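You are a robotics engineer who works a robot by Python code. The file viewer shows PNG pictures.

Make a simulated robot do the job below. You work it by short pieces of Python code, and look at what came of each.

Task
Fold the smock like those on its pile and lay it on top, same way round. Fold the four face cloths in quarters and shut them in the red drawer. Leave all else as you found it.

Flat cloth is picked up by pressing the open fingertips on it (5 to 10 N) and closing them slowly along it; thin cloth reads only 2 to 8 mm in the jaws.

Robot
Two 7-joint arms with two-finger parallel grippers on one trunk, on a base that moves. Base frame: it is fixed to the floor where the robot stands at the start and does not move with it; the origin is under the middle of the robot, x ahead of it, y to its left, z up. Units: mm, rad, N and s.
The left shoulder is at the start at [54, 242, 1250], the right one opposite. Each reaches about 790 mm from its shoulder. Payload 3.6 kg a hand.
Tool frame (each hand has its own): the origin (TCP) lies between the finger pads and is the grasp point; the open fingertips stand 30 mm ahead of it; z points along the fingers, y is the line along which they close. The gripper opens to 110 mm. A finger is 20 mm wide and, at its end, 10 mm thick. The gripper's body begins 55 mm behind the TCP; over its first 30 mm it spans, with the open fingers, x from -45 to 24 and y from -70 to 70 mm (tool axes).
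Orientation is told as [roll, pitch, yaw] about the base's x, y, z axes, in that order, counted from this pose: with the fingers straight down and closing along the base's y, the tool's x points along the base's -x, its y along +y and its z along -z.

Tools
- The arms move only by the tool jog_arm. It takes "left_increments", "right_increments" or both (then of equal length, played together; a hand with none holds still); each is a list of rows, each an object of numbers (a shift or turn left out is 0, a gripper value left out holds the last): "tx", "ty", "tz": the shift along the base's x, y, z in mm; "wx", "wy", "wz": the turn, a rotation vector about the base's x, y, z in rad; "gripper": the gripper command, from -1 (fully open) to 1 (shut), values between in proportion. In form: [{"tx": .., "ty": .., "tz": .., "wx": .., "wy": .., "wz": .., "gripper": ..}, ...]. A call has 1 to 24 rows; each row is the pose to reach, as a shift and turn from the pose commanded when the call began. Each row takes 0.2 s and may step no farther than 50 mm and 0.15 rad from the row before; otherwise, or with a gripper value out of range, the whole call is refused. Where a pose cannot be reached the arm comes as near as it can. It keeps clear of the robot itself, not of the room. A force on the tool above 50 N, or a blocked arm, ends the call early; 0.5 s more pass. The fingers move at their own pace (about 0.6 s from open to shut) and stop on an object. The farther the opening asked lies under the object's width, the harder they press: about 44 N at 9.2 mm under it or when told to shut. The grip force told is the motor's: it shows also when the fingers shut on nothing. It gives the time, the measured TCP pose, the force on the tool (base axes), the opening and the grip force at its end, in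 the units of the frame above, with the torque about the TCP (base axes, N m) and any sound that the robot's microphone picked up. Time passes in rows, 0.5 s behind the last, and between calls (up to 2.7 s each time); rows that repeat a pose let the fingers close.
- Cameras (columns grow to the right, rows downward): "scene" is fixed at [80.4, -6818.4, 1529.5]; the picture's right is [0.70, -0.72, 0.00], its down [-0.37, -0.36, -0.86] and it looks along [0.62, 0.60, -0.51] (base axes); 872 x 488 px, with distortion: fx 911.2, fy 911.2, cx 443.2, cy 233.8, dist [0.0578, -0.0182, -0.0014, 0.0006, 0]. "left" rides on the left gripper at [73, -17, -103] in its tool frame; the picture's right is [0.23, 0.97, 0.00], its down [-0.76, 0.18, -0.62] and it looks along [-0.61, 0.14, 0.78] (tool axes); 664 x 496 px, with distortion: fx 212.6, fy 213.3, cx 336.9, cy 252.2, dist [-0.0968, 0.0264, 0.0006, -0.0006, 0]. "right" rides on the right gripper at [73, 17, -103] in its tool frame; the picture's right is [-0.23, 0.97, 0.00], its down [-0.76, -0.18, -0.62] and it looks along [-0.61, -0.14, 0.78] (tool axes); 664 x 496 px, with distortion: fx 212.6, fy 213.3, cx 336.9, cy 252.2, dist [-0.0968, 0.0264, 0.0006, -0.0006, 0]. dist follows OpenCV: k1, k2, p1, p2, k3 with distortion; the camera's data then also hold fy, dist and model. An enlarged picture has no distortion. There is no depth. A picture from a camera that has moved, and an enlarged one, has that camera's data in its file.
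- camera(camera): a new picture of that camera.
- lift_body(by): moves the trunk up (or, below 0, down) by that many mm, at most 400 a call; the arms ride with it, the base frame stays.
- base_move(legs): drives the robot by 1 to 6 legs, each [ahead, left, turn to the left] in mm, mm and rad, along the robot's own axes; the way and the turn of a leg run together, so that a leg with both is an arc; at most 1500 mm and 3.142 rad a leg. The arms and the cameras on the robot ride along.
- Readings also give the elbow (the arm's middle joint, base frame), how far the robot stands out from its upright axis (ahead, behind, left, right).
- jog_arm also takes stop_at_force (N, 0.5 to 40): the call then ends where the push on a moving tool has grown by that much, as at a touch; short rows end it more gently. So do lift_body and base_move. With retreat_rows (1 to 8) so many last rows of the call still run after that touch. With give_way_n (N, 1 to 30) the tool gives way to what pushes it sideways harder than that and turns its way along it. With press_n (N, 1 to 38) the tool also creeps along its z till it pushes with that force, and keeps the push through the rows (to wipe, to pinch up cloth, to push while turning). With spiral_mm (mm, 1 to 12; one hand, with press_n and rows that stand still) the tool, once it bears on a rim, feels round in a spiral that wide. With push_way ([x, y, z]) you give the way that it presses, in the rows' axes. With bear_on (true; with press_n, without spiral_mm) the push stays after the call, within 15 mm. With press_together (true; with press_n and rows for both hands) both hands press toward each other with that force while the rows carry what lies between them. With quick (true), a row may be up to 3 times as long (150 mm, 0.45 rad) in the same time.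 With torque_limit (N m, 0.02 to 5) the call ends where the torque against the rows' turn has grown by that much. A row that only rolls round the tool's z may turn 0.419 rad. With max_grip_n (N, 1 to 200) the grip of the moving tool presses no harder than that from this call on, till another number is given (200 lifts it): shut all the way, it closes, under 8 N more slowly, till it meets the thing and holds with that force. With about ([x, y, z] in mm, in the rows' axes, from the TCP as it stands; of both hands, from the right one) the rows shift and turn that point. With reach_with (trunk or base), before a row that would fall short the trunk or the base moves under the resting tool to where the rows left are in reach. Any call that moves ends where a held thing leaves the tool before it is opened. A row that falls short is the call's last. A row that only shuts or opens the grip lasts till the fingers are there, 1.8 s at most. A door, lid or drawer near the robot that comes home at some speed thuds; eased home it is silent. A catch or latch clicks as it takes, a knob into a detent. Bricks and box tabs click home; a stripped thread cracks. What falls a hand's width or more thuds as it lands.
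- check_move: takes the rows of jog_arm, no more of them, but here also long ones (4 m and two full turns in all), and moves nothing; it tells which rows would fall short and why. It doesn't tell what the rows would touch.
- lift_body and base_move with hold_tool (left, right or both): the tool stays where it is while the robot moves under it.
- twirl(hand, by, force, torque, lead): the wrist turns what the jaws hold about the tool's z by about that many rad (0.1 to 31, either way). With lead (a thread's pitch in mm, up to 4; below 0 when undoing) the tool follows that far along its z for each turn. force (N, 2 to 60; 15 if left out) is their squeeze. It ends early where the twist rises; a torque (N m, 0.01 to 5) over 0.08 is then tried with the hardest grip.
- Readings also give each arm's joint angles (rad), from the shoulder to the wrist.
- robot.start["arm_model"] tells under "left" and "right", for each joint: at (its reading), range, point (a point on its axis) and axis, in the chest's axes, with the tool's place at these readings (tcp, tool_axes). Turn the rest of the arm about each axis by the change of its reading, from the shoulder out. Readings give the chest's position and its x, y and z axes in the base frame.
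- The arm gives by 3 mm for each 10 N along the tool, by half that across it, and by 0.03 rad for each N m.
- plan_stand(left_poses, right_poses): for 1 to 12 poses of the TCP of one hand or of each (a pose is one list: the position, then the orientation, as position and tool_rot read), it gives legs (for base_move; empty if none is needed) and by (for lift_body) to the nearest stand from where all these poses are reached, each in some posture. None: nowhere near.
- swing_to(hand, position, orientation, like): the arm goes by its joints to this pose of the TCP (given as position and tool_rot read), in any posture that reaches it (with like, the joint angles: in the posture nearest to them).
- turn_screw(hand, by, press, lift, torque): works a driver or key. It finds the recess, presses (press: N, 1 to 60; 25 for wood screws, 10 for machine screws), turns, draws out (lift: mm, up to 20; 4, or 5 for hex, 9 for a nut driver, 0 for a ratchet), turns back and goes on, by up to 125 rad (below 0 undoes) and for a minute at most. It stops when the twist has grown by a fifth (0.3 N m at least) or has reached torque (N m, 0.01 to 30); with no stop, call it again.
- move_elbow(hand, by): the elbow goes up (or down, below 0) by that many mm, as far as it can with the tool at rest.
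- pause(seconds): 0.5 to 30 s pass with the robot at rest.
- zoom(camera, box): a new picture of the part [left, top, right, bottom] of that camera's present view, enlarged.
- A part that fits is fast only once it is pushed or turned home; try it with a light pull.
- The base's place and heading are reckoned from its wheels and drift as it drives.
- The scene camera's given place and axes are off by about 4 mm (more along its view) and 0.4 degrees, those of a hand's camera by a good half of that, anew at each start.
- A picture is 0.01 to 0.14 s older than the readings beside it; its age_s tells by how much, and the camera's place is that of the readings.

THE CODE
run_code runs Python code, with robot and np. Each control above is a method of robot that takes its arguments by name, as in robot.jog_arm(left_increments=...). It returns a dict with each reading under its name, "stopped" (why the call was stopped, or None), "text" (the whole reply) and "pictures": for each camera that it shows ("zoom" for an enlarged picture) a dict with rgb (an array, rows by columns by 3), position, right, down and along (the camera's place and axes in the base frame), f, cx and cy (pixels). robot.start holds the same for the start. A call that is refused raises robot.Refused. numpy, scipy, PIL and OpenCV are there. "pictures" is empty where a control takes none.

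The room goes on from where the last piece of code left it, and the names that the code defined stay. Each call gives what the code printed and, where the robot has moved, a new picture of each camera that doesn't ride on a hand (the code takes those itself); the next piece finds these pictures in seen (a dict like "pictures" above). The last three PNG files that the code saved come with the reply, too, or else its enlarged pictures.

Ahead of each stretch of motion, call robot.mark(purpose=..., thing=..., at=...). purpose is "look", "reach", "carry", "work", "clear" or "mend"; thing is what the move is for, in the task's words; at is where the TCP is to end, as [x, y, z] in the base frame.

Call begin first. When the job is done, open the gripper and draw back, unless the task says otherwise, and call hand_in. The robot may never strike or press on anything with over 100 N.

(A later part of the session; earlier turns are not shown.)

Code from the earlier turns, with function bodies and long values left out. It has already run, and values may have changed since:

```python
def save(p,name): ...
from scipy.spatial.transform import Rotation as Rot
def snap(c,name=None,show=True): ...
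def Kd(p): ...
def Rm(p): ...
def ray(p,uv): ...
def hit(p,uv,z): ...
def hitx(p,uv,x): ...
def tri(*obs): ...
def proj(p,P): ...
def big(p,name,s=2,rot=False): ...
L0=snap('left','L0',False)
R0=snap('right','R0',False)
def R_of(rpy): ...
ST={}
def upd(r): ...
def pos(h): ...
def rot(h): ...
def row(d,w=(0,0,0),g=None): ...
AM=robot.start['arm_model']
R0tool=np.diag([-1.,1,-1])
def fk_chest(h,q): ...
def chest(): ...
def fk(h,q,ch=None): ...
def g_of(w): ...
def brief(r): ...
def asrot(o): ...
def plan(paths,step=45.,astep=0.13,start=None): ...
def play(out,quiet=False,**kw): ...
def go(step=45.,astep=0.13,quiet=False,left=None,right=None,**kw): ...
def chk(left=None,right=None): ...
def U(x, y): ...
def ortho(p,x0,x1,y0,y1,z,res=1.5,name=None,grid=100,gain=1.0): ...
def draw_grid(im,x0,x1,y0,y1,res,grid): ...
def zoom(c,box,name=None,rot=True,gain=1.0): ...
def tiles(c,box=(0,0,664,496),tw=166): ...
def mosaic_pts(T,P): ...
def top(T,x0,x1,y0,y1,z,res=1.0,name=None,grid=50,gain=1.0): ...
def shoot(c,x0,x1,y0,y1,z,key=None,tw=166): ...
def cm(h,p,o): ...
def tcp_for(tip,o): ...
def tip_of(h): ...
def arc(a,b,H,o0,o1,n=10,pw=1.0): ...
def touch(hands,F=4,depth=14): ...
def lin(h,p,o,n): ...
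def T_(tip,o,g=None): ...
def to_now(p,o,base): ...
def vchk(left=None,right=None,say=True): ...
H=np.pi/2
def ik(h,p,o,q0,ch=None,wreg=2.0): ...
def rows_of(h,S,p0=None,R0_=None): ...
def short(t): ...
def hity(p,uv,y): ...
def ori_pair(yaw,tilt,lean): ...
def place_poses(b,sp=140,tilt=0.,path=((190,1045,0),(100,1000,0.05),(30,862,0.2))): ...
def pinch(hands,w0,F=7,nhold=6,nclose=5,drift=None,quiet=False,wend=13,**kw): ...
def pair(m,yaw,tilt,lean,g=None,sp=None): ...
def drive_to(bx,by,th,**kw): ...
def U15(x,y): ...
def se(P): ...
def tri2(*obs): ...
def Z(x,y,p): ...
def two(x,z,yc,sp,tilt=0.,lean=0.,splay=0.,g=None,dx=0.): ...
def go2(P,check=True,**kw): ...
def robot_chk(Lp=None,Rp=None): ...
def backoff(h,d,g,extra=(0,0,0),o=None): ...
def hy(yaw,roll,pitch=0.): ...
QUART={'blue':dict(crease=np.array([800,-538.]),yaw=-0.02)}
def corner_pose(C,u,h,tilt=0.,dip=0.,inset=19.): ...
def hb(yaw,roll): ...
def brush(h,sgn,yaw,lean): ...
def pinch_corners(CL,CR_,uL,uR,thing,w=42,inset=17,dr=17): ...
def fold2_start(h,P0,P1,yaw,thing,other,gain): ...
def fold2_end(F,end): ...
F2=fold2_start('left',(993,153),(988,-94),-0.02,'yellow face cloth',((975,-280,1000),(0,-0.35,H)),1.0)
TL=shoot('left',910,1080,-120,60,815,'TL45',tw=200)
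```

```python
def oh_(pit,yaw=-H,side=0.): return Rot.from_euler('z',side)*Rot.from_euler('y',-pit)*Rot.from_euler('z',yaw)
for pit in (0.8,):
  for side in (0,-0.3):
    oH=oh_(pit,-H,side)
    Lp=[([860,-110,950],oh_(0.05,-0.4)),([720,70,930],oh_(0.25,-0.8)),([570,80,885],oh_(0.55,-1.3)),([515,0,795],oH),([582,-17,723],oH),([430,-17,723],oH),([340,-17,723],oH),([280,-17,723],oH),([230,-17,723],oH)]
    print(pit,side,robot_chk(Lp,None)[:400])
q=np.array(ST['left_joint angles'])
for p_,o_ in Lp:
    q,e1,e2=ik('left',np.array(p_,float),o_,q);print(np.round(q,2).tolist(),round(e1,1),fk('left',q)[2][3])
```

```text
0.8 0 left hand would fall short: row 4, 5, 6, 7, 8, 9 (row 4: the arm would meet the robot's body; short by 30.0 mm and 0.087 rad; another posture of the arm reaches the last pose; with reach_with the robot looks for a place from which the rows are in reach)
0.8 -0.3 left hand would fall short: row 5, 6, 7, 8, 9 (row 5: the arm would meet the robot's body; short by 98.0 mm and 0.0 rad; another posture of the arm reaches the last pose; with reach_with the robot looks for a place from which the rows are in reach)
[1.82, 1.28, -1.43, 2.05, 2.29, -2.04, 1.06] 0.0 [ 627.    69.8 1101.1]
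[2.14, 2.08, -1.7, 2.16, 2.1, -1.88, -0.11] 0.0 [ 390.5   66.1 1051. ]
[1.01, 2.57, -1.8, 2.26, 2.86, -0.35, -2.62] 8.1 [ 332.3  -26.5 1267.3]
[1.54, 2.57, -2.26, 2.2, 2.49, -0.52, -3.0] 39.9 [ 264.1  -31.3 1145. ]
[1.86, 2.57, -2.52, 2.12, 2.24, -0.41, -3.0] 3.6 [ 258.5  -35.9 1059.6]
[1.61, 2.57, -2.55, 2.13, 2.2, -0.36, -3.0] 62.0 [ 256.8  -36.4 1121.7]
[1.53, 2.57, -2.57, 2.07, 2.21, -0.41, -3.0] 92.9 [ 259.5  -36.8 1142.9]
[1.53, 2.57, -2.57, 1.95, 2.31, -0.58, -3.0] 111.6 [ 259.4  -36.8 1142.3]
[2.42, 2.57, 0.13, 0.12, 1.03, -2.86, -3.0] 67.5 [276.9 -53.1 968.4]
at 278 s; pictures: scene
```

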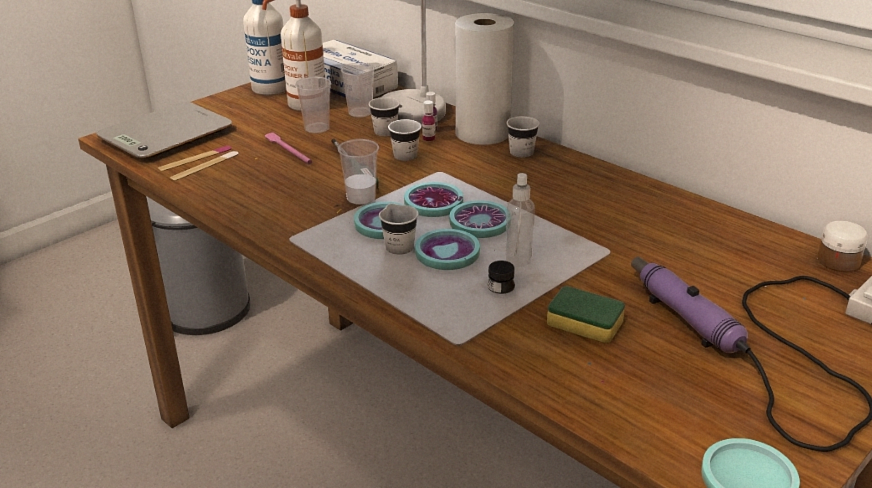

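```python
robot.mark(purpose='reach',thing='red drawer handle',at=[985,-435,1118])
r=upd(robot.lift_body(by=170));brief(r)
for pit in (0.8,):
  for side in (0,0.3,-0.3):
    oH=oh_(pit,-H,side)
    Lp=[([800,-150,980],oh_(0.1,-0.6)),([620,-30,900],oh_(0.4,-1.2)),([515,-10,795],oH),([582,-17,723],oH),([430,-17,723],oH),([340,-17,723],oH),([280,-17,723],oH),([230,-17,723],oH)]
    print(pit,side,robot_chk(Lp,None)[:400])
q=np.array(ST['left_joint angles'])
for p_,o_ in Lp:
    q,e1,e2=ik('left',np.array(p_,float),o_,q);print(np.round(q,2).tolist(),round(e1,1),fk('left',q)[2][3])
```

```text
t=281.1 stopped=None
 left: p=[985.3, -435.0, 1117.4] rot=[0.002, 0.0, -0.107] F=[0.3, 0.1, 0.3] w=41.5 gf=0.1 q=[1.681, 0.01, -1.461, 0.829, 2.206, -2.058, 1.405] el=[766.1, -246.0, 1281.0]
 right: p=[953.2, -663.4, 1168.5] rot=[-0.004, -0.349, 1.492] F=[0.0, 0.4, -0.1] w=40.5 gf=0.0 q=[1.641, 0.693, -1.29, 1.388, -2.014, 1.934, 1.742] el=[711.9, -880.8, 1274.2]
 base=[405.2, -462.6, -0.005] chest=[435.5, -461.7, 1270.6] ax=[0.9965, -0.0013, -0.0838] out=[630.0, 310.0, 300.0, 490.0]
0.8 0 every row is in reach
0.8 0.3 every row is in reach
0.8 -0.3 every row is in reach
[1.31, 1.2, -1.52, 2.11, 1.72, -1.61, 0.82] 0.0 [ 588.9   59.6 1223.5]
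[1.09, 1.86, -2.04, 2.35, 0.45, -0.65, 0.16] 0.0 [ 394.6   86.5 1292.4]
[0.65, 1.4, -2.44, 1.75, -1.17, -1.27, 1.5] 0.0 [ 474.8   84.3 1197.2]
[0.64, 1.16, -2.36, 1.49, -1.07, -1.17, 1.56] 0.0 [ 514.4   57.3 1136. ]
[0.18, 1.07, -2.27, 1.35, -0.96, -1.6, 1.71] 0.0 [ 453.7   43.6 1099.8]
[-0.12, 0.95, -2.17, 1.12, -0.87, -1.82, 1.86] 0.0 [ 398.3   19.3 1075.1]
[-0.33, 0.82, -2.09, 0.87, -0.81, -1.93, 2.0] 0.0 [ 349.4   -9.5 1062.6]
[-0.52, 0.63, -2.01, 0.47, -0.77, -1.98, 2.2] 0.1 [ 292.5  -58.4 1055.6]
at 281 s; pictures: scene
```

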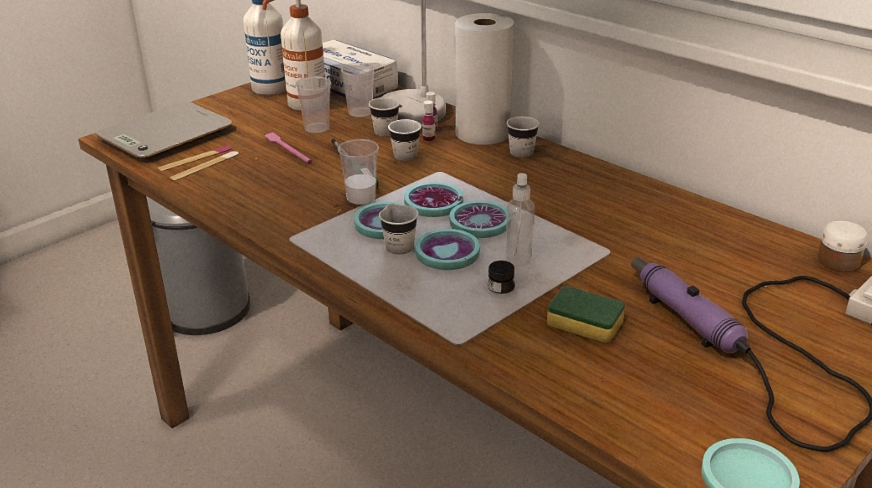

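```python
oH=oh_(0.8)
Lp=[([800,-150,980],oh_(0.1,-0.6),g_of(40)),([620,-30,900],oh_(0.4,-1.2),g_of(38)),([530,-17,780],oH,g_of(36))]
robot.mark(purpose='reach',thing='red drawer handle',at=[530,-17,780])
r=go(left=Lp)
L46=snap('left','L46',False);big(L46,'a.png',2,True)
```

```text
t=285.7 stopped=None
 left: p=[529.5, -17.2, 781.3] rot=[0.805, 0.002, -1.572] F=[-0.1, 0.1, 0.7] w=35.4 gf=0.0 q=[0.412, 1.344, -2.155, 1.822, -0.838, -1.363, 1.473] el=[470.0, 79.0, 1175.0]
 right: p=[952.4, -662.9, 1169.4] rot=[-0.004, -0.349, 1.492] F=[-0.1, 0.8, 0.1] w=40.5 gf=0.0 q=[1.642, 0.691, -1.29, 1.386, -2.014, 1.936, 1.742] el=[711.9, -880.8, 1274.2]
 base=[405.1, -462.7, -0.005] chest=[434.7, -461.7, 1270.7] ax=[0.9965, -0.0013, -0.0832] out=[600.0, 310.0, 610.0, 490.0]
at 286 s; pictures: scene, a.png
```

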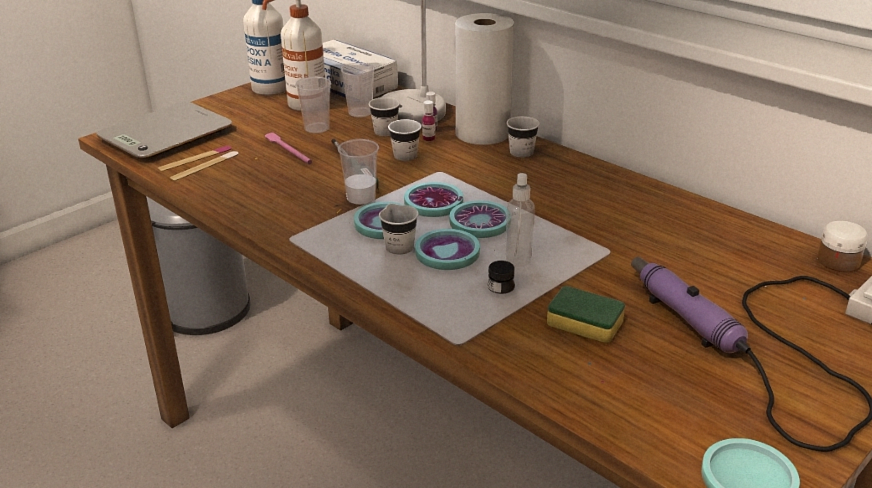

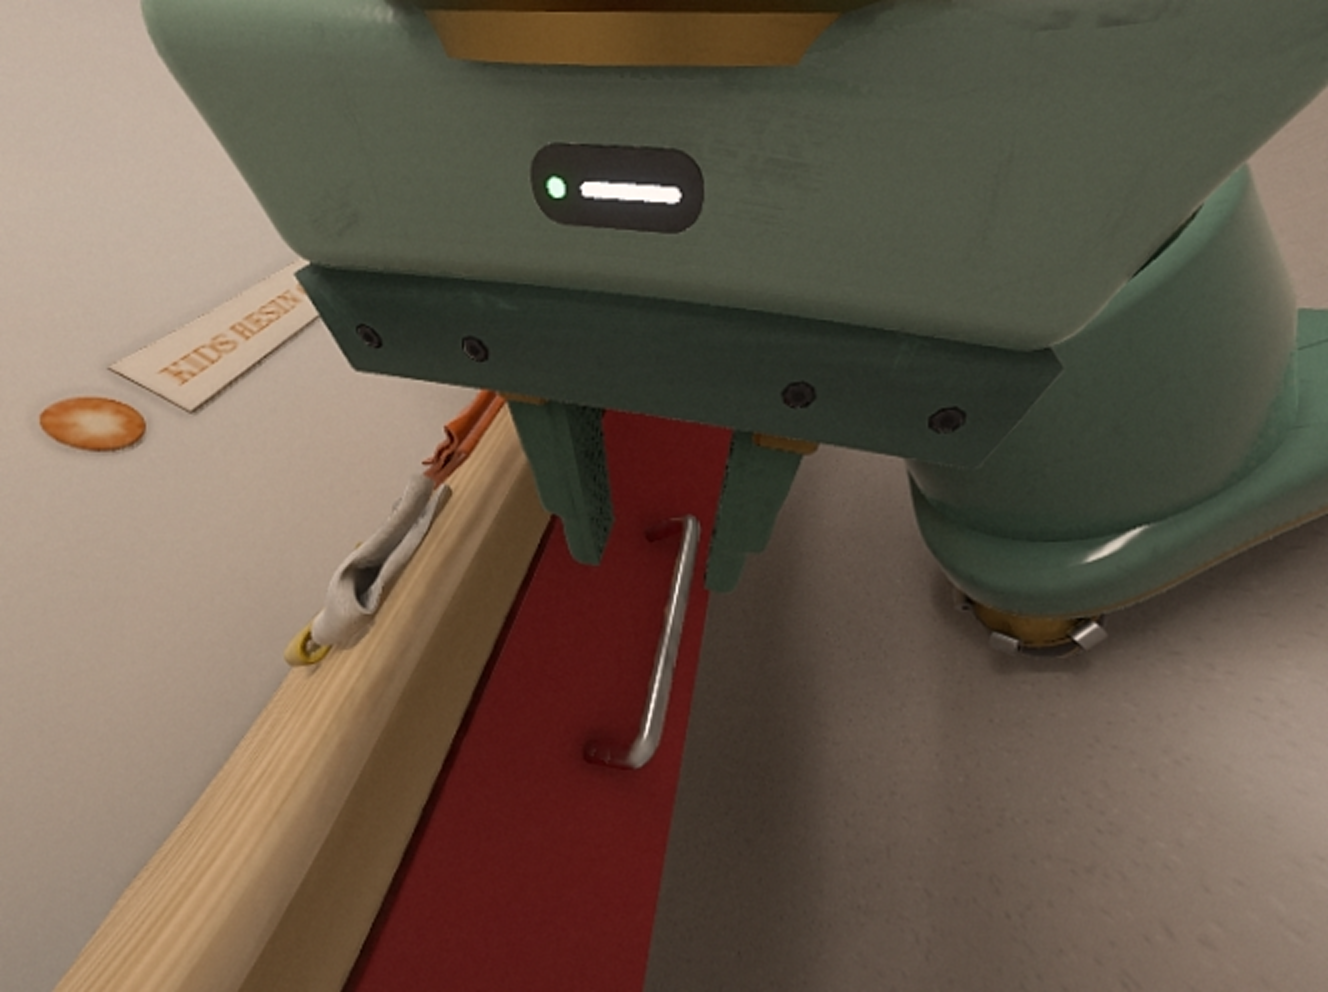

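```python
p=L46
for x in (615,620,625,630,635):
    a=hitx(p,U(594,751),x);b=hitx(p,U(652,536),x);print(x,a,b,round(a[1]-b[1],1),'top',hitx(p,U(470,700),x),'bottom',hitx(p,U(680,750),x))
for x in (585,590,595,600):
    print('bar',x,hitx(p,U(652,740),x),hitx(p,U(671,640),x),hitx(p,U(692,530),x))
print('table top edge',hit(p,U(300,790),801),hit(p,U(480,520),801),'lower edge',hit(p,U(345,790),776))
print(tri((L46,U(594,751)),(L0,(190,213))),tri((L46,U(652,536)),(L0,(98,197))))
```

```text
615 [615.   41.7 715. ] [615.  -71.1 715.5] 112.8 top [615.   40.2 776.1] bottom [615.   28.6 663. ]
620 [620.   41.3 711.3] [620.  -74.8 711.9] 116.0 top [620.   39.7 774.3] bottom [620.   27.8 657.8]
625 [625.   40.8 707.7] [625.  -78.5 708.3] 119.3 top [625.   39.2 772.4] bottom [625.   27.  652.7]
630 [630.   40.4 704.1] [630.  -82.2 704.7] 122.6 top [630.   38.7 770.6] bottom [630.   26.2 647.6]
635 [635.   40.  700.5] [635.  -85.9 701.1] 125.8 top [635.   38.3 768.7] bottom [635.   25.4 642.5]
bar 585 [585.   33.7 710.4] [585.   -7.8 711.6] [585.  -67.5 712.9]
bar 590 [590.   32.9 705.8] [590.  -10.1 707.1] [590.  -71.8 708.4]
bar 595 [595.   32.1 701.3] [595.  -12.3 702.6] [595.  -76.2 704. ]
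bar 600 [600.   31.3 696.8] [600.  -14.6 698.1] [600.  -80.5 699.5]
table top edge [689.7  87.7 801. ] [634.1 -33.1 801. ] lower edge [729.1  88.5 776. ]
(array([611.6,  42.5, 716.5]), [0.9, 0.9]) (array([609.7, -67.5, 719.9]), [0.7, 0.7])
at 286 s; pictures: none, as the robot has not moved
```

```python
robot.mark(purpose='reach',thing='red drawer handle',at=[576.5,-17,720])
r=go(left=[([555,-17,741],oH,g_of(28)),([576.5,-17,720],oH,g_of(26)),([576.5,-17,720],oH,1.),([576.5,-17,720],oH,1.)],step=20)
zoom('left',[240,120,440,270],'z0',gain=1.4)
if 5<ST['left_width']<16:
    robot.mark(purpose='work',thing='red drawer',at=[396,-17,720])
    r=upd(robot.jog_arm(left_increments=[row((-d,0,0),g=1) for d in (3,8,16,28,45,65,87,110,132,152,168,180)],give_way_n=10));brief(r)
    L47=snap('left','L47',False);big(L47,'a.png',2,True)
```

```text
t=287.8 stopped=None
 left: p=[579.2, -16.9, 722.1] rot=[0.803, -0.005, -1.567] F=[4.9, 2.1, 8.2] w=9.5 gf=43.9 q=[0.442, 1.175, -2.089, 1.59, -0.806, -1.227, 1.497] el=[491.9, 57.9, 1129.9]
 right: p=[952.6, -663.0, 1169.1] rot=[-0.004, -0.349, 1.49] F=[0.0, 0.6, 0.3] w=40.5 gf=0.0 q=[1.642, 0.691, -1.29, 1.386, -2.014, 1.936, 1.742] el=[711.9, -880.8, 1274.2]
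 base=[405.2, -462.6, -0.005] chest=[435.0, -461.8, 1270.7] ax=[0.9965, -0.0014, -0.0834] out=[600.0, 310.0, 590.0, 490.0]
t=290.7 stopped=None
 left: p=[403.4, -18.3, 721.8] rot=[0.815, -0.007, -1.562] F=[14.9, -1.1, 7.7] w=9.5 gf=44.1 q=[-0.072, 1.042, -1.988, 1.375, -0.794, -1.686, 1.803] el=[415.1, 35.9, 1093.2]
 right: p=[953.6, -663.1, 1168.9] rot=[-0.002, -0.349, 1.49] F=[0.0, 0.5, 0.2] w=40.5 gf=0.0 q=[1.642, 0.691, -1.29, 1.386, -2.014, 1.936, 1.742] el=[711.9, -880.8, 1274.2]
 base=[405.1, -462.6, -0.005] chest=[436.0, -462.0, 1270.5] ax=[0.9964, -0.0014, -0.0843] out=[600.0, 310.0, 570.0, 490.0]
at 291 s; pictures: scene, z0.png, a.png
```

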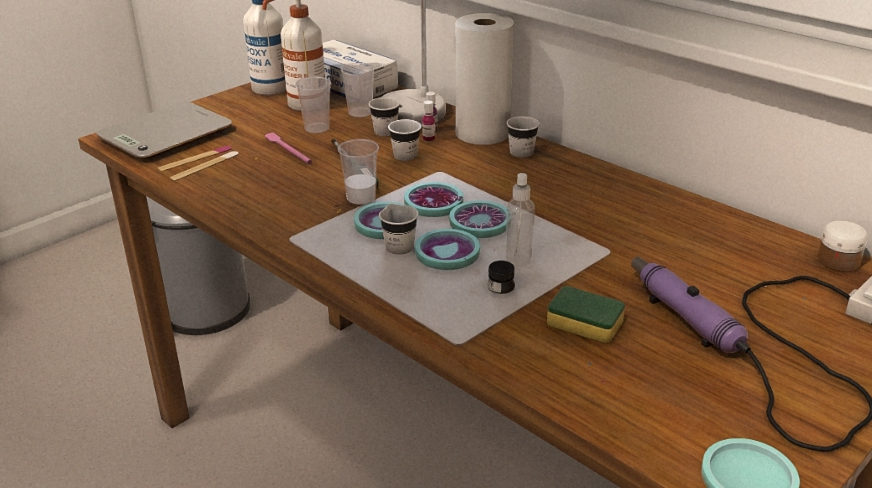

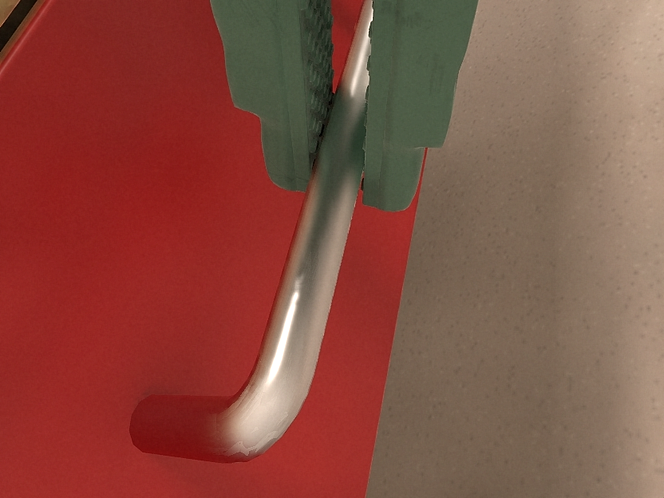

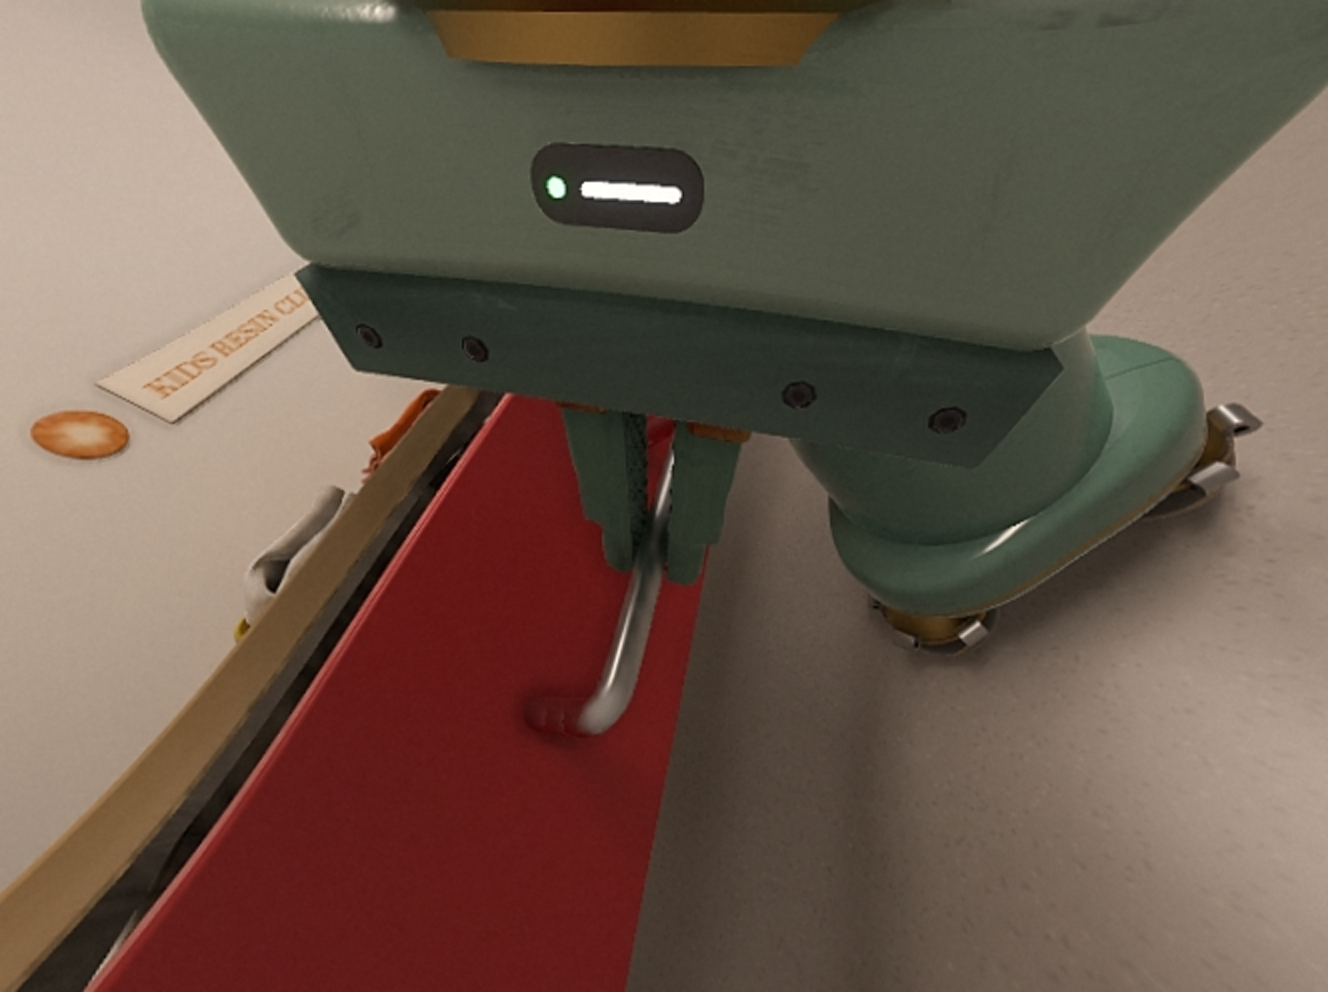

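```python
robot.mark(purpose='work',thing='red drawer',at=[258,-18,722])
r=upd(robot.jog_arm(left_increments=[row((-d,0,1),g=1) for d in np.linspace(12,146,12)],stop_at_force=14));brief(r)
R48=snap('right','R48',False);big(R48,'b.png',1.5,True)
L48=snap('left','L48',False);big(L48,'a.png',1.5,True)
```

```text
t=297.1 stopped=None
 left: p=[256.9, -19.3, 722.7] rot=[0.815, -0.007, -1.56] F=[15.2, -5.5, 8.4] w=9.5 gf=43.8 q=[-0.475, 0.745, -1.868, 0.836, -0.719, -1.944, 2.149] el=[316.1, -28.9, 1063.0]
 right: p=[953.6, -663.5, 1168.8] rot=[-0.002, -0.349, 1.49] F=[-0.2, 0.2, 0.2] w=40.5 gf=0.1 q=[1.642, 0.691, -1.29, 1.386, -2.014, 1.936, 1.742] el=[711.9, -880.8, 1274.2]
 base=[405.1, -462.7, -0.005] chest=[436.0, -462.5, 1270.5] ax=[0.9964, -0.0014, -0.0843] out=[600.0, 340.0, 550.0, 490.0]
at 297 s; pictures: scene, b.png, a.png
```

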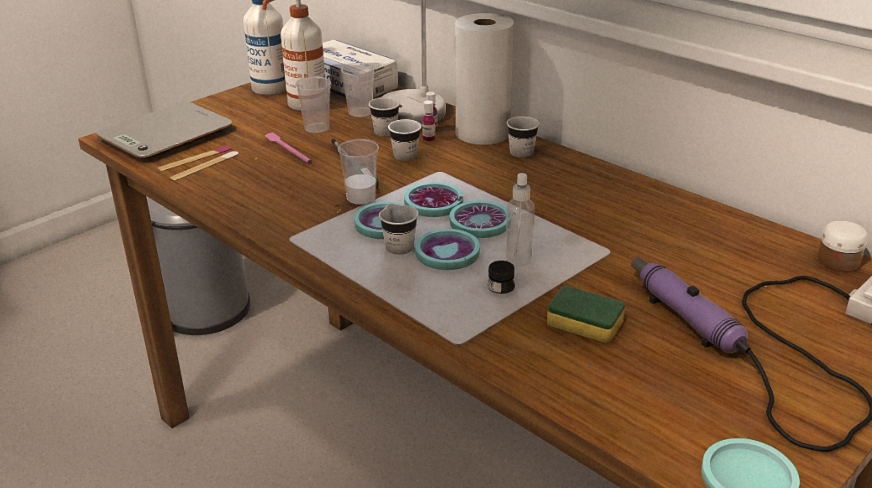

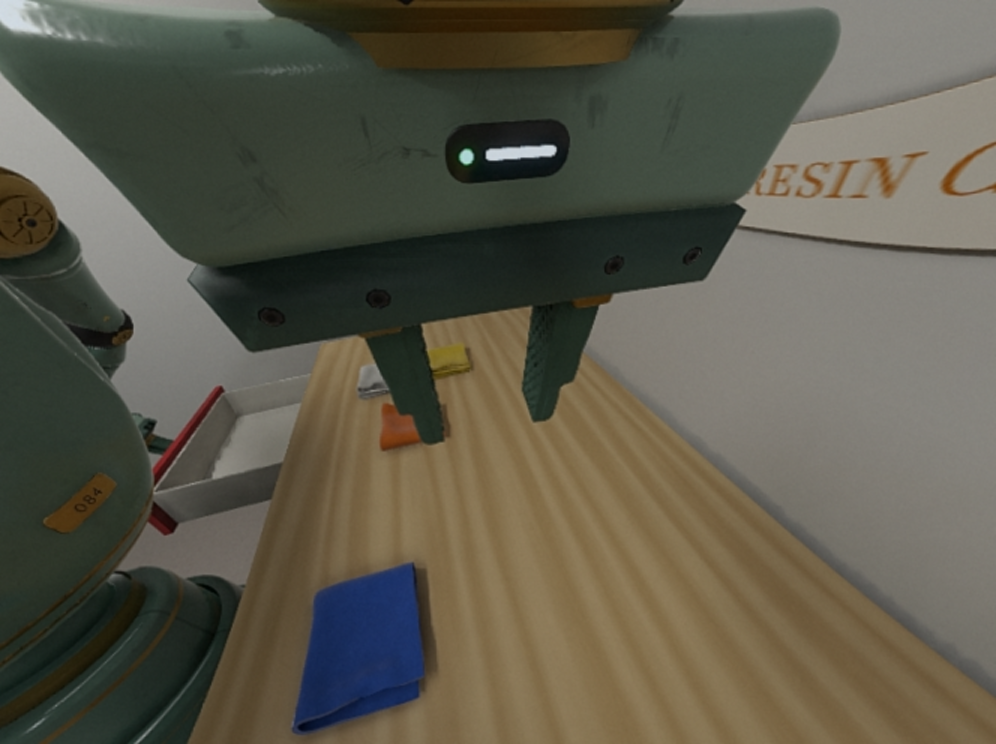

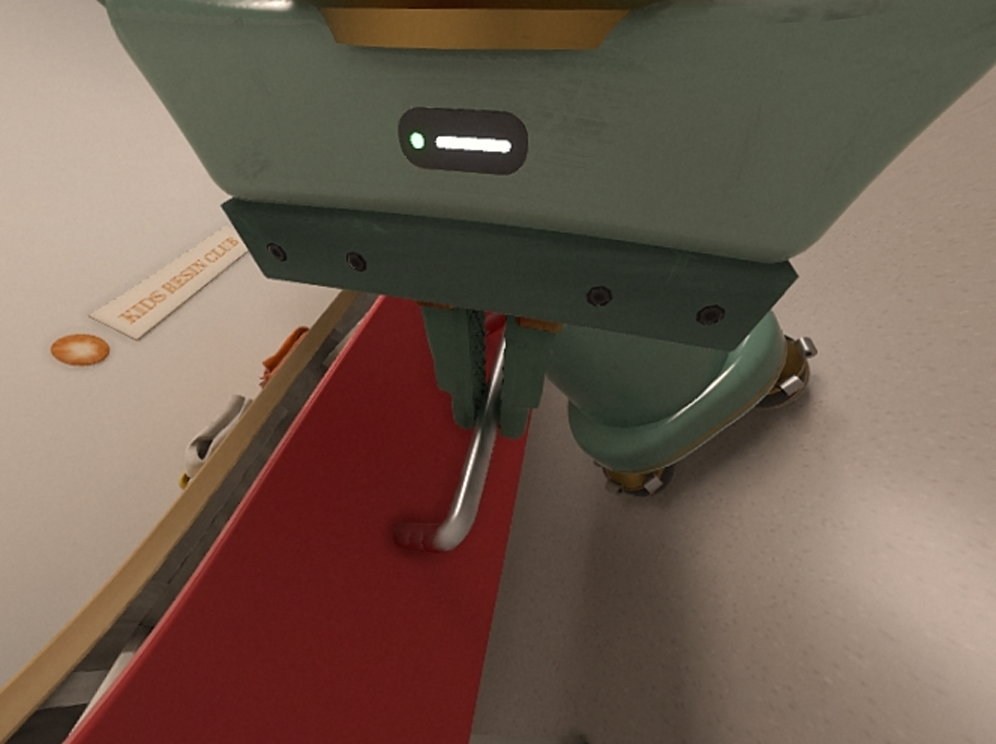

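```python
import inspect
pl=snap('left','dl',False);pr=snap('right','dr',False)
big(pl,'a.png',2,True);big(pr,'b.png',2,True)
print(pl['position'],pl['along'],pr['position'],pr['along'])
print(ST.keys())
brief(ST)
```

```text
[168.4  53.8 779.8] [ 0.7 -0.6 -0.4] [ 927.2 -766.2 1239.9] [ 0.2  0.8 -0.5]
dict_keys(['stopped', 't', 'left_position', 'left_tool_rot', 'left_force', 'left_wrist_torque', 'left_width', 'left_gripper_force', 'left_joint angles', 'left_elbow', 'right_position', 'right_tool_rot', 'right_force', 'right_wrist_torque', 'right_width', 'right_gripper_force', 'right_joint angles', 'right_elbow', 'trunk travel left (down, up)', 'robot x, y, heading', 'stands out', 'chest position', 'chest axes', 'arm_model', "left joints allow a turn about the tool's z of", "right joints allow a turn about the tool's z of", 'left_mean force', 'right_mean force', 'stopped in row 4 (right hand)', 'stopped in row 4 (left hand)', 'stopped in row 3 (left hand)'])
t=297.1 stopped=None
 left: p=[256.9, -19.3, 722.7] rot=[0.815, -0.007, -1.56] F=[15.2, -5.5, 8.4] w=9.5 gf=43.8 q=[-0.475, 0.745, -1.868, 0.836, -0.719, -1.944, 2.149] el=[316.1, -28.9, 1063.0]
 right: p=[953.6, -663.5, 1168.8] rot=[-0.002, -0.349, 1.49] F=[-0.2, 0.2, 0.2] w=40.5 gf=0.1 q=[1.642, 0.691, -1.29, 1.386, -2.014, 1.936, 1.742] el=[711.9, -880.8, 1274.2]
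 base=[405.1, -462.7, -0.005] chest=[436.0, -462.5, 1270.5] ax=[0.9964, -0.0014, -0.0843] out=[600.0, 340.0, 550.0, 490.0]
at 297 s; pictures: a.png, b.png
```

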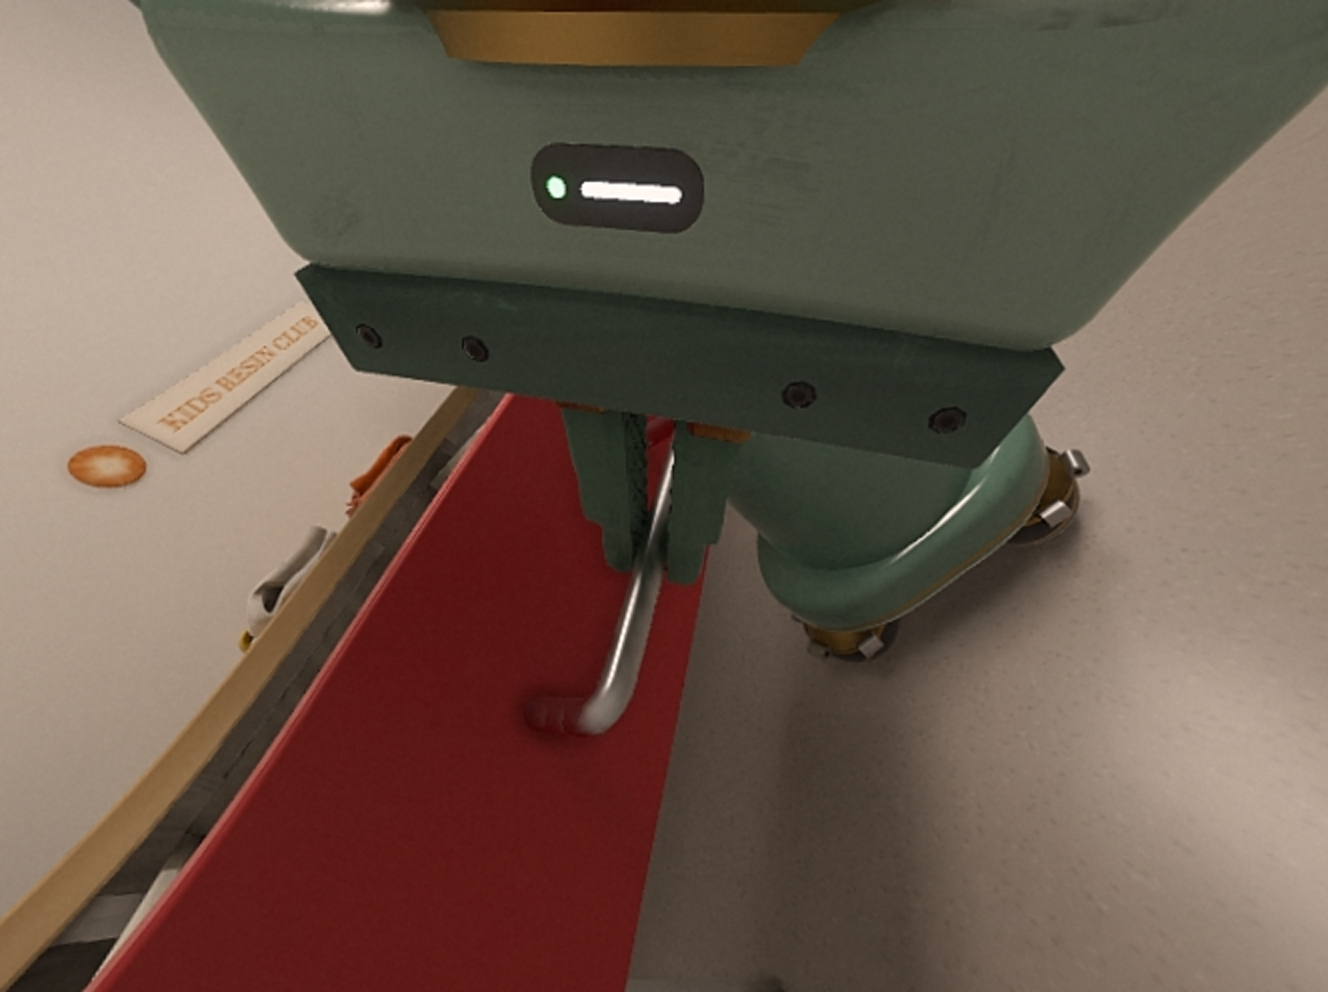

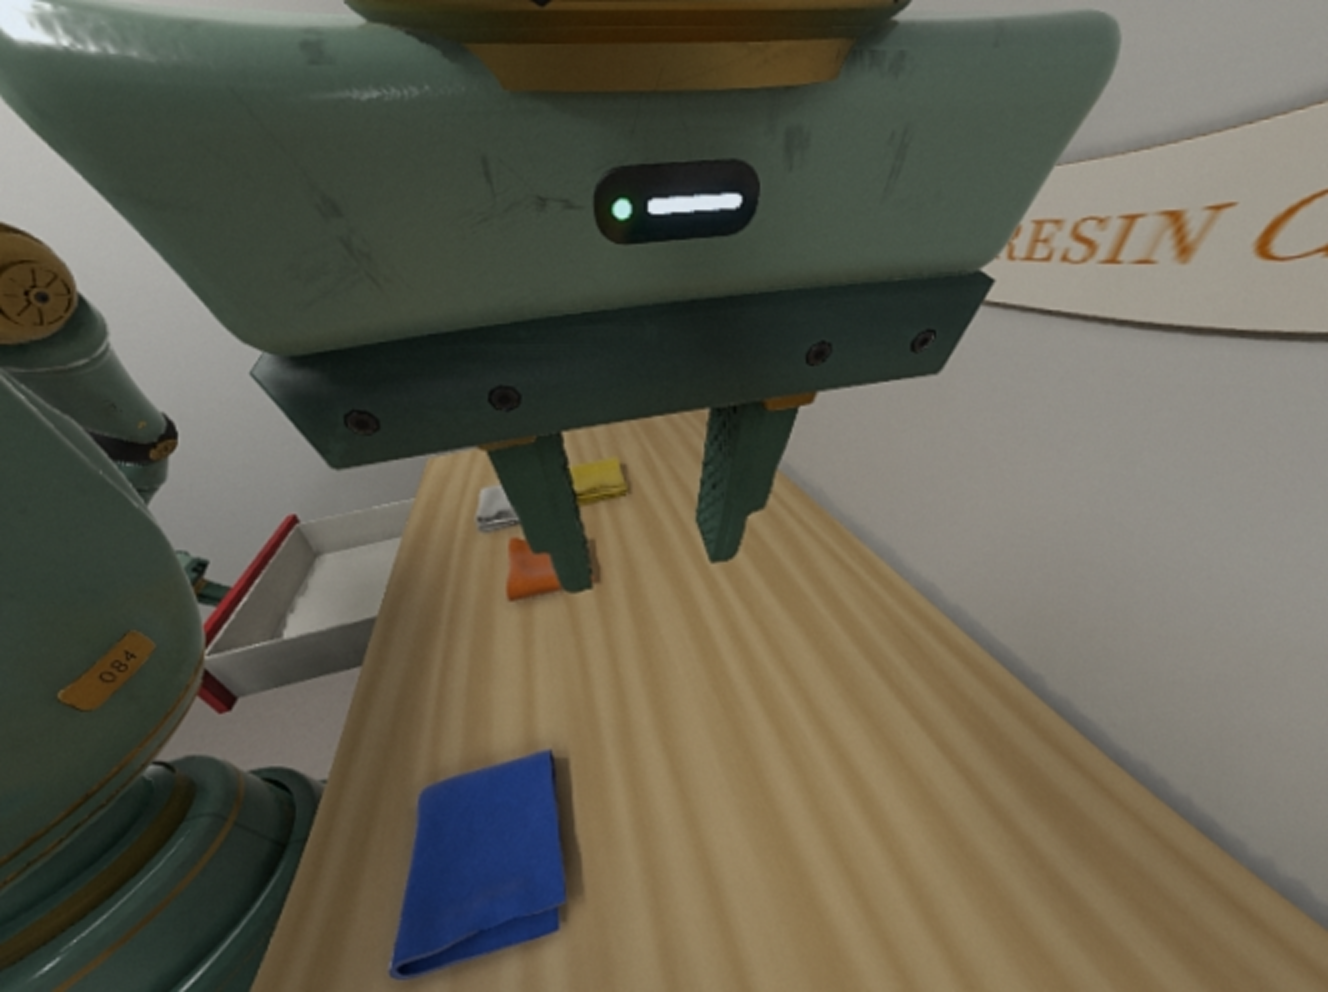

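```python
zp=zoom('right',(440,130,590,260),'zd',True,1.3)
print(zp['rgb'].shape)
```

```text
(498, 664, 3)
at 297 s; pictures: zd.png
```

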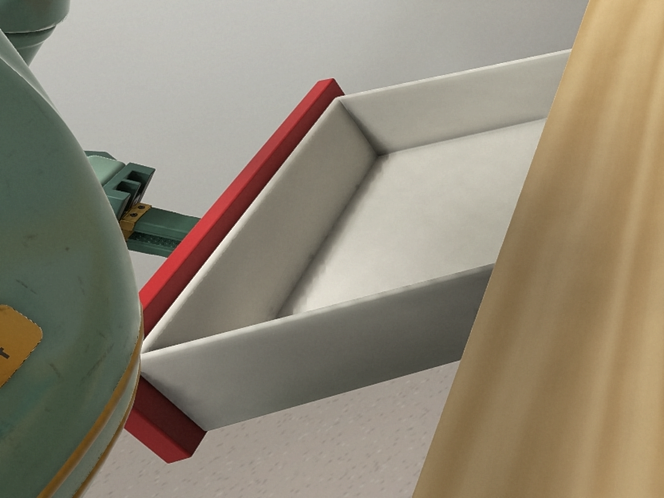

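```python
for nm,(x,y),X in [('red far outer',(319,79),298),('red far inner',(334,79),316),('white far top',(340,97),320),('far floor',(380,154),324),('near top',(140,355),316),('near bottom',(207,430),316),('red near bot outer',(168,462),298),('red near bot inner',(190,457),316)]:
    print(nm,hitx(zp,Z(x,y,zp),X).round(0))
for nm,(x,y),z in [('far floor',(380,154),665),('floor at table',(546,118),665),('far rim at table',(571,50),750),('near rim at table',(494,266),750),('floor near',(277,318),665)]:
    print(nm,hit(zp,Z(x,y,zp),z).round(0))
print([hit(zp,Z(x,y,zp),801).round(0) for x,y in[(588,0),(413,497)]])
```

```text
red far outer [298. 210. 763.]
red far inner [316. 205. 761.]
white far top [320. 189. 743.]
far floor [324. 184. 653.]
near top [ 316. -182.  739.]
near bottom [ 316. -191.  643.]
red near bot outer [ 298. -214.  642.]
red near bot inner [ 316. -216.  643.]
far floor [337. 164. 665.]
floor at table [532. 162. 665.]
far rim at table [590. 174. 750.]
near rim at table [ 592. -198.  750.]
floor near [338. -94. 665.]
[array([624., 204., 801.]), array([ 628., -439.,  801.])]
at 297 s; pictures: none, as the robot has not moved
```

```python
print(np.array(AM['left']['range']).round(2).tolist())
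q=np.array(ST['left_joint angles'])
p0=pos('left');print(p0,rot('left').as_euler('xyz'))
Rz_=rot('left').as_matrix()@R0tool
W=[(p0-32*Rz_[:,2],rot('left')),
   (np.array([225,-15,800.]),oh_(0.6)),
   (np.array([290,-5,880.]),oh_(0.3,-1.2)),
   (np.array([470,0,950.]),oh_(0.1,-0.5)),
   (np.array([700,0,950.]),hb(0,0)),
   (tcp_for((836,-5,817),hb(0,-0.13)),hb(0,-0.13))]
for p,o in W:
    q,e1,e2=ik('left',p,o,q);print(p.round(0),q.round(2),round(e1,1),round(e2,3))
chk(left=W)
print((hb(0,-0.13).as_matrix()@R0tool).round(2))
```

```text
[[-1.15, 2.97], [-0.4, 2.57], [-2.57, 2.57], [0.03, 2.51], [-2.86, 2.86], [-2.86, 2.86], [-3.0, 3.0]]
[256.9 -19.3 722.7] [ 0.8 -0.  -1.6]
[234. -19. 745.] [-0.5  0.8 -1.8  0.8 -0.7 -2.   2.2] 0.0 0.0
[225. -15. 800.] [-0.5  1.  -2.   1.4 -0.7 -1.9  1.9] 0.0 0.0
[290.  -5. 880.] [-0.4  1.6 -1.9  2.  -1.  -1.4  1.9] 0.0 0.0
[470.   0. 950.] [-0.3  2.2 -1.4  2.5 -0.7 -0.5  2.1] 0.0 0.0
[700.   0. 950.] [-0.7  2.5 -0.5  2.1 -0.3  0.1  2.6] 0.0 0.0
[836.  -1. 847.] [-1.1  2.4 -0.   1.5 -0.4  0.5  2.6] 30.7 0.031
left hand would fall short: row 6 (row 6: joint 1 at its end (1 is at the shoulder); short by 33.0 mm and 0.017 rad; another posture of the arm reaches the last pose; with reach_with the robot looks for a place from which the rows are in reach)
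[[-1.   0.   0. ]
 [ 0.   1.  -0.1]
 [ 0.  -0.1 -1. ]]
at 297 s; pictures: scene
```

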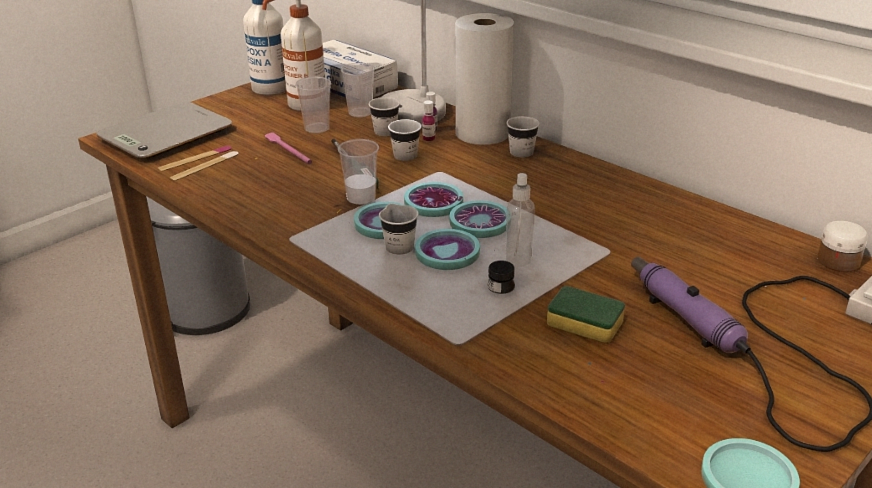

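```python
rg=np.array(AM['left']['range'])
rng=np.random.default_rng(0)
def sols(p,o,n=40):
    out=[]
    for i in range(n):
        q0=rg[:,0]+(rg[:,1]-rg[:,0])*rng.random(7)
        q,e1,e2=ik('left',p,o,q0,wreg=0.3)
        if e1<1.5 and e2<0.01:
            m=np.min(np.minimum(q-rg[:,0],rg[:,1]-q));out.append((m,q))
    out.sort(key=lambda a:-a[0]);return out
for nm,tp,o in [('white',(836,-5,817),hb(0,-0.13)),('orange',(882,-282,817),hb(0,0.13)),('blue',(800,-558,817),hb(0,-0.13)),('FR',(410,-15,665),hb(0,-0.5)),('BR',(550,-15,665),hb(0,-0.5)),('above',(480,-100,900),hb(0,0))]:
    print(nm)
    S=sols(tcp_for(tp,o),o)
    for m,q in S[:12:2]:
        print('  ',round(m,2),q.round(2),fk('left',q)[2][3].round(0))
```

```text
white
   1.08 [ 0.7  1.1 -1.   1.3  1.8 -1.4  0.5] [ 568.   43. 1143.]
   0.93 [ 1.1  1.1 -1.6  1.3  1.9 -1.2  0.5] [ 592.   50. 1188.]
   0.57 [ 0.4  0.4  0.3  1.3  1.2 -2.3  0.5] [ 575.  -99. 1007.]
   0.51 [ 0.5  0.2  0.6  1.3  1.  -2.4  0.3] [ 597. -137. 1003.]
   0.34 [0.4 0.3 0.4 1.3 2.5 2.3 1.8] [ 583. -114. 1004.]
   0.18 [ 0.4  0.8 -0.3  1.3 -2.7  1.8  2.6] [ 550.    7. 1076.]
orange
   0.89 [ 1.1  0.5 -1.4  1.4  1.5 -1.8  1.5] [ 698. -100. 1112.]
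   0.59 [ 1.4  0.5 -2.   1.4  1.7 -1.4  1.5] [ 737. -111. 1186.]
   0.38 [ 0.5  0.1 -0.4  1.4  2.4  2.3  2.6] [ 613. -211.  998.]
   0.25 [ 0.6  0.2 -0.5  1.4  2.5  2.3  2.8] [ 622. -186. 1006.]
   0.1 [ 1.7  0.2 -2.5  1.4 -1.7  0.9 -2.3] [ 763. -160. 1252.]
   0.06 [ 0.5 -0.3  0.1  1.4  1.9  2.2  2.3] [ 594. -323. 1007.]
blue
   0.34 [ 1.2 -0.1 -1.8  1.3  1.6 -1.3  1.8] [ 737. -267. 1140.]
   0.27 [ 1.4 -0.1 -2.1  1.3 -1.9  1.1 -1.9] [ 750. -287. 1184.]
   0.23 [ 1.5 -0.2 -2.2  1.3  1.8 -1.   1.7] [ 752. -297. 1200.]
   0.19 [ 1.5 -0.2 -2.3  1.3  1.9 -0.9  1.7] [ 752. -309. 1216.]
   0.09 [ 0.5 -0.3 -0.7  1.3  0.8 -2.1  1.5] [ 588. -334. 1009.]
   0.0 [ 0.4 -0.4 -0.6  1.3  0.7 -2.1  1.3] [ 569. -357. 1011.]
FR
   0.86 [ 0.1  1.2 -1.7  1.3  0.2  0.6  1.1] [ 450.   66. 1144.]
   0.56 [-0.4  0.2  1.   1.3  1.4 -2.  -0.5] [ 320. -148.  996.]
   0.52 [-0.6  1.1 -0.6  1.3 -0.8  0.6  1.7] [ 376.   55. 1143.]
   0.49 [ 0.3  0.1  2.1  1.3  0.2 -2.1 -1.2] [ 516. -155.  969.]
   0.44 [ 0.4  1.2 -2.1  1.3  0.5  0.6  0.9] [ 477.   63. 1138.]
   0.36 [-0.8  0.6  0.2  1.3 -1.9  1.2  1.9] [ 285.  -27. 1091.]
BR
   1.04 [ 0.1  1.2 -1.3  1.2 -0.8  0.7  2. ] [ 469.   62. 1134.]
   0.83 [-0.3  1.1 -0.6  1.2 -1.4  0.9  2.2] [ 415.   46. 1110.]
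   0.72 [-0.4  0.9 -0.2  1.2  2.  -1.1 -0.4] [ 386.   24. 1087.]
   0.72 [-0.4  0.9 -0.2  1.2 -1.7  1.1  2.2] [ 385.   23. 1086.]
   0.71 [-0.5  0.8 -0.1  1.2 -1.8  1.2  2.2] [ 376.   12. 1076.]
   0.66 [ 0.5  1.2 -1.9  1.2 -0.3  0.6  1.7] [ 507.   61. 1143.]
above
at 297 s; pictures: none, as the robot has not moved
```

```python
def oo(roll,pit,yaw): return Rot.from_euler('x',roll)*Rot.from_euler('y',-pit)*Rot.from_euler('z',yaw)
def simq(W,q=None,n=4,show=True):
    q=np.array(ST['left_joint angles']) if q is None else q
    p0,R0_=pos('left'),rot('left')
    for w in W:
        p,o=np.array(w[0],float),asrot(w[1]);dv=(o*R0_.inv()).as_rotvec()
        for i in range(1,n+1):
            q,e1,e2=ik('left',p0+(p-p0)*i/n,Rot.from_rotvec(dv*i/n)*R0_,q)
        p0,R0_=p,o
        if show: print(p.round(0),q.round(2),fk('left',q)[2][3].round(0),round(e1,1),round(e2,3))
    return q
W=[(p0-32*Rz_[:,2],rot('left')),
   (np.array([232,5,815.]),oo(-0.25,0.62,-1.4)),
   (np.array([370,60,880.]),oo(-0.55,0.3,-0.9)),
   (np.array([580,60,915.]),oo(-0.5,0.1,-0.35)),
   (np.array([760,20,915.]),oo(-0.25,0,0)),
   (tcp_for((836,-5,817),hb(0,-0.13)),hb(0,-0.13))]
W2=[T_((836,-5,925),hb(0,-0.2)),T_((600,0,925),hb(0,-0.35)),T_((420,-120,790),hb(0,-0.25)),T_((420,-15,665),hb(0,-0.5)),T_((500,20,850),hb(0,-0.4)),T_((750,20,880),oo(-0.25,0.2,0)),T_((995,12,817),oo(-0.13,0.45,0))]
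simq(W+W2)
chk(left=W+W2)
print(ST['trunk travel left (down, up)'])
```

```text
[234. -19. 745.] [-0.5  0.8 -1.8  0.8 -0.7 -2.   2.2] [ 305.  -27. 1075.] 0.0 0.0
[232.   5. 815.] [-0.5  1.1 -2.   1.2 -0.9 -1.9  2.4] [ 357.   44. 1133.] 0.0 0.0
[370.  60. 880.] [-1.1  1.8 -1.   1.7 -1.6 -1.3  3. ] [ 492.   90. 1266.] 19.0 0.086
[580.  60. 915.] [ 0.4  1.9 -1.4  1.8 -0.6  0.8  1.6] [ 438.   85. 1335.] 0.1 0.0
[760.  20. 915.] [ 0.5  1.4 -0.9  1.6 -1.8  1.3  2.8] [ 498.   86. 1222.] 0.0 0.0
[836.  -1. 847.] [ 0.7  1.1 -1.   1.3 -2.2  1.4  2.9] [ 568.   43. 1143.] 0.0 0.0
[836.   1. 954.] [ 0.8  1.2 -0.9  1.5 -2.1  1.6  2.8] [ 553.   67. 1192.] 0.0 0.0
[600.  10. 953.] [ 0.7  2.  -1.4  2.1 -1.4  0.9  2.7] [ 407.   79. 1347.] 0.0 0.0
[ 420. -113.  819.] [-0.9  1.6 -0.7  2.3 -0.2 -0.5  2. ] [ 457.   91. 1244.] 0.1 0.0
[420.  -1. 691.] [-0.5  1.2 -0.8  1.3 -0.6  0.6  1.7] [ 394.   60. 1145.] 0.0 0.0
[500.  32. 878.] [-0.4  1.9 -1.1  1.9  0.2  0.5  1.3] [ 512.   79. 1341.] 0.0 0.0
[744.  27. 908.] [-0.8  2.2 -0.4  1.8  0.3  0.4  1.7] [ 616.   32. 1361.] 0.0 0.0
[982.  16. 844.] [-1.1  2.5 -0.   1.4  0.8  0.2  1.6] [ 700.  -33. 1324.] 83.4 0.045
left hand would fall short: row 3, 4, 5, 6, 7, 8, 9, 13 (row 3: joint 7 at its end (1 is at the shoulder); short by 29.0 mm and 0.14 rad; another posture of the arm reaches the last pose; with reach_with the robot looks for a place from which the rows are in reach)
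[-384.0, 379.0]
at 297 s; pictures: scene
```

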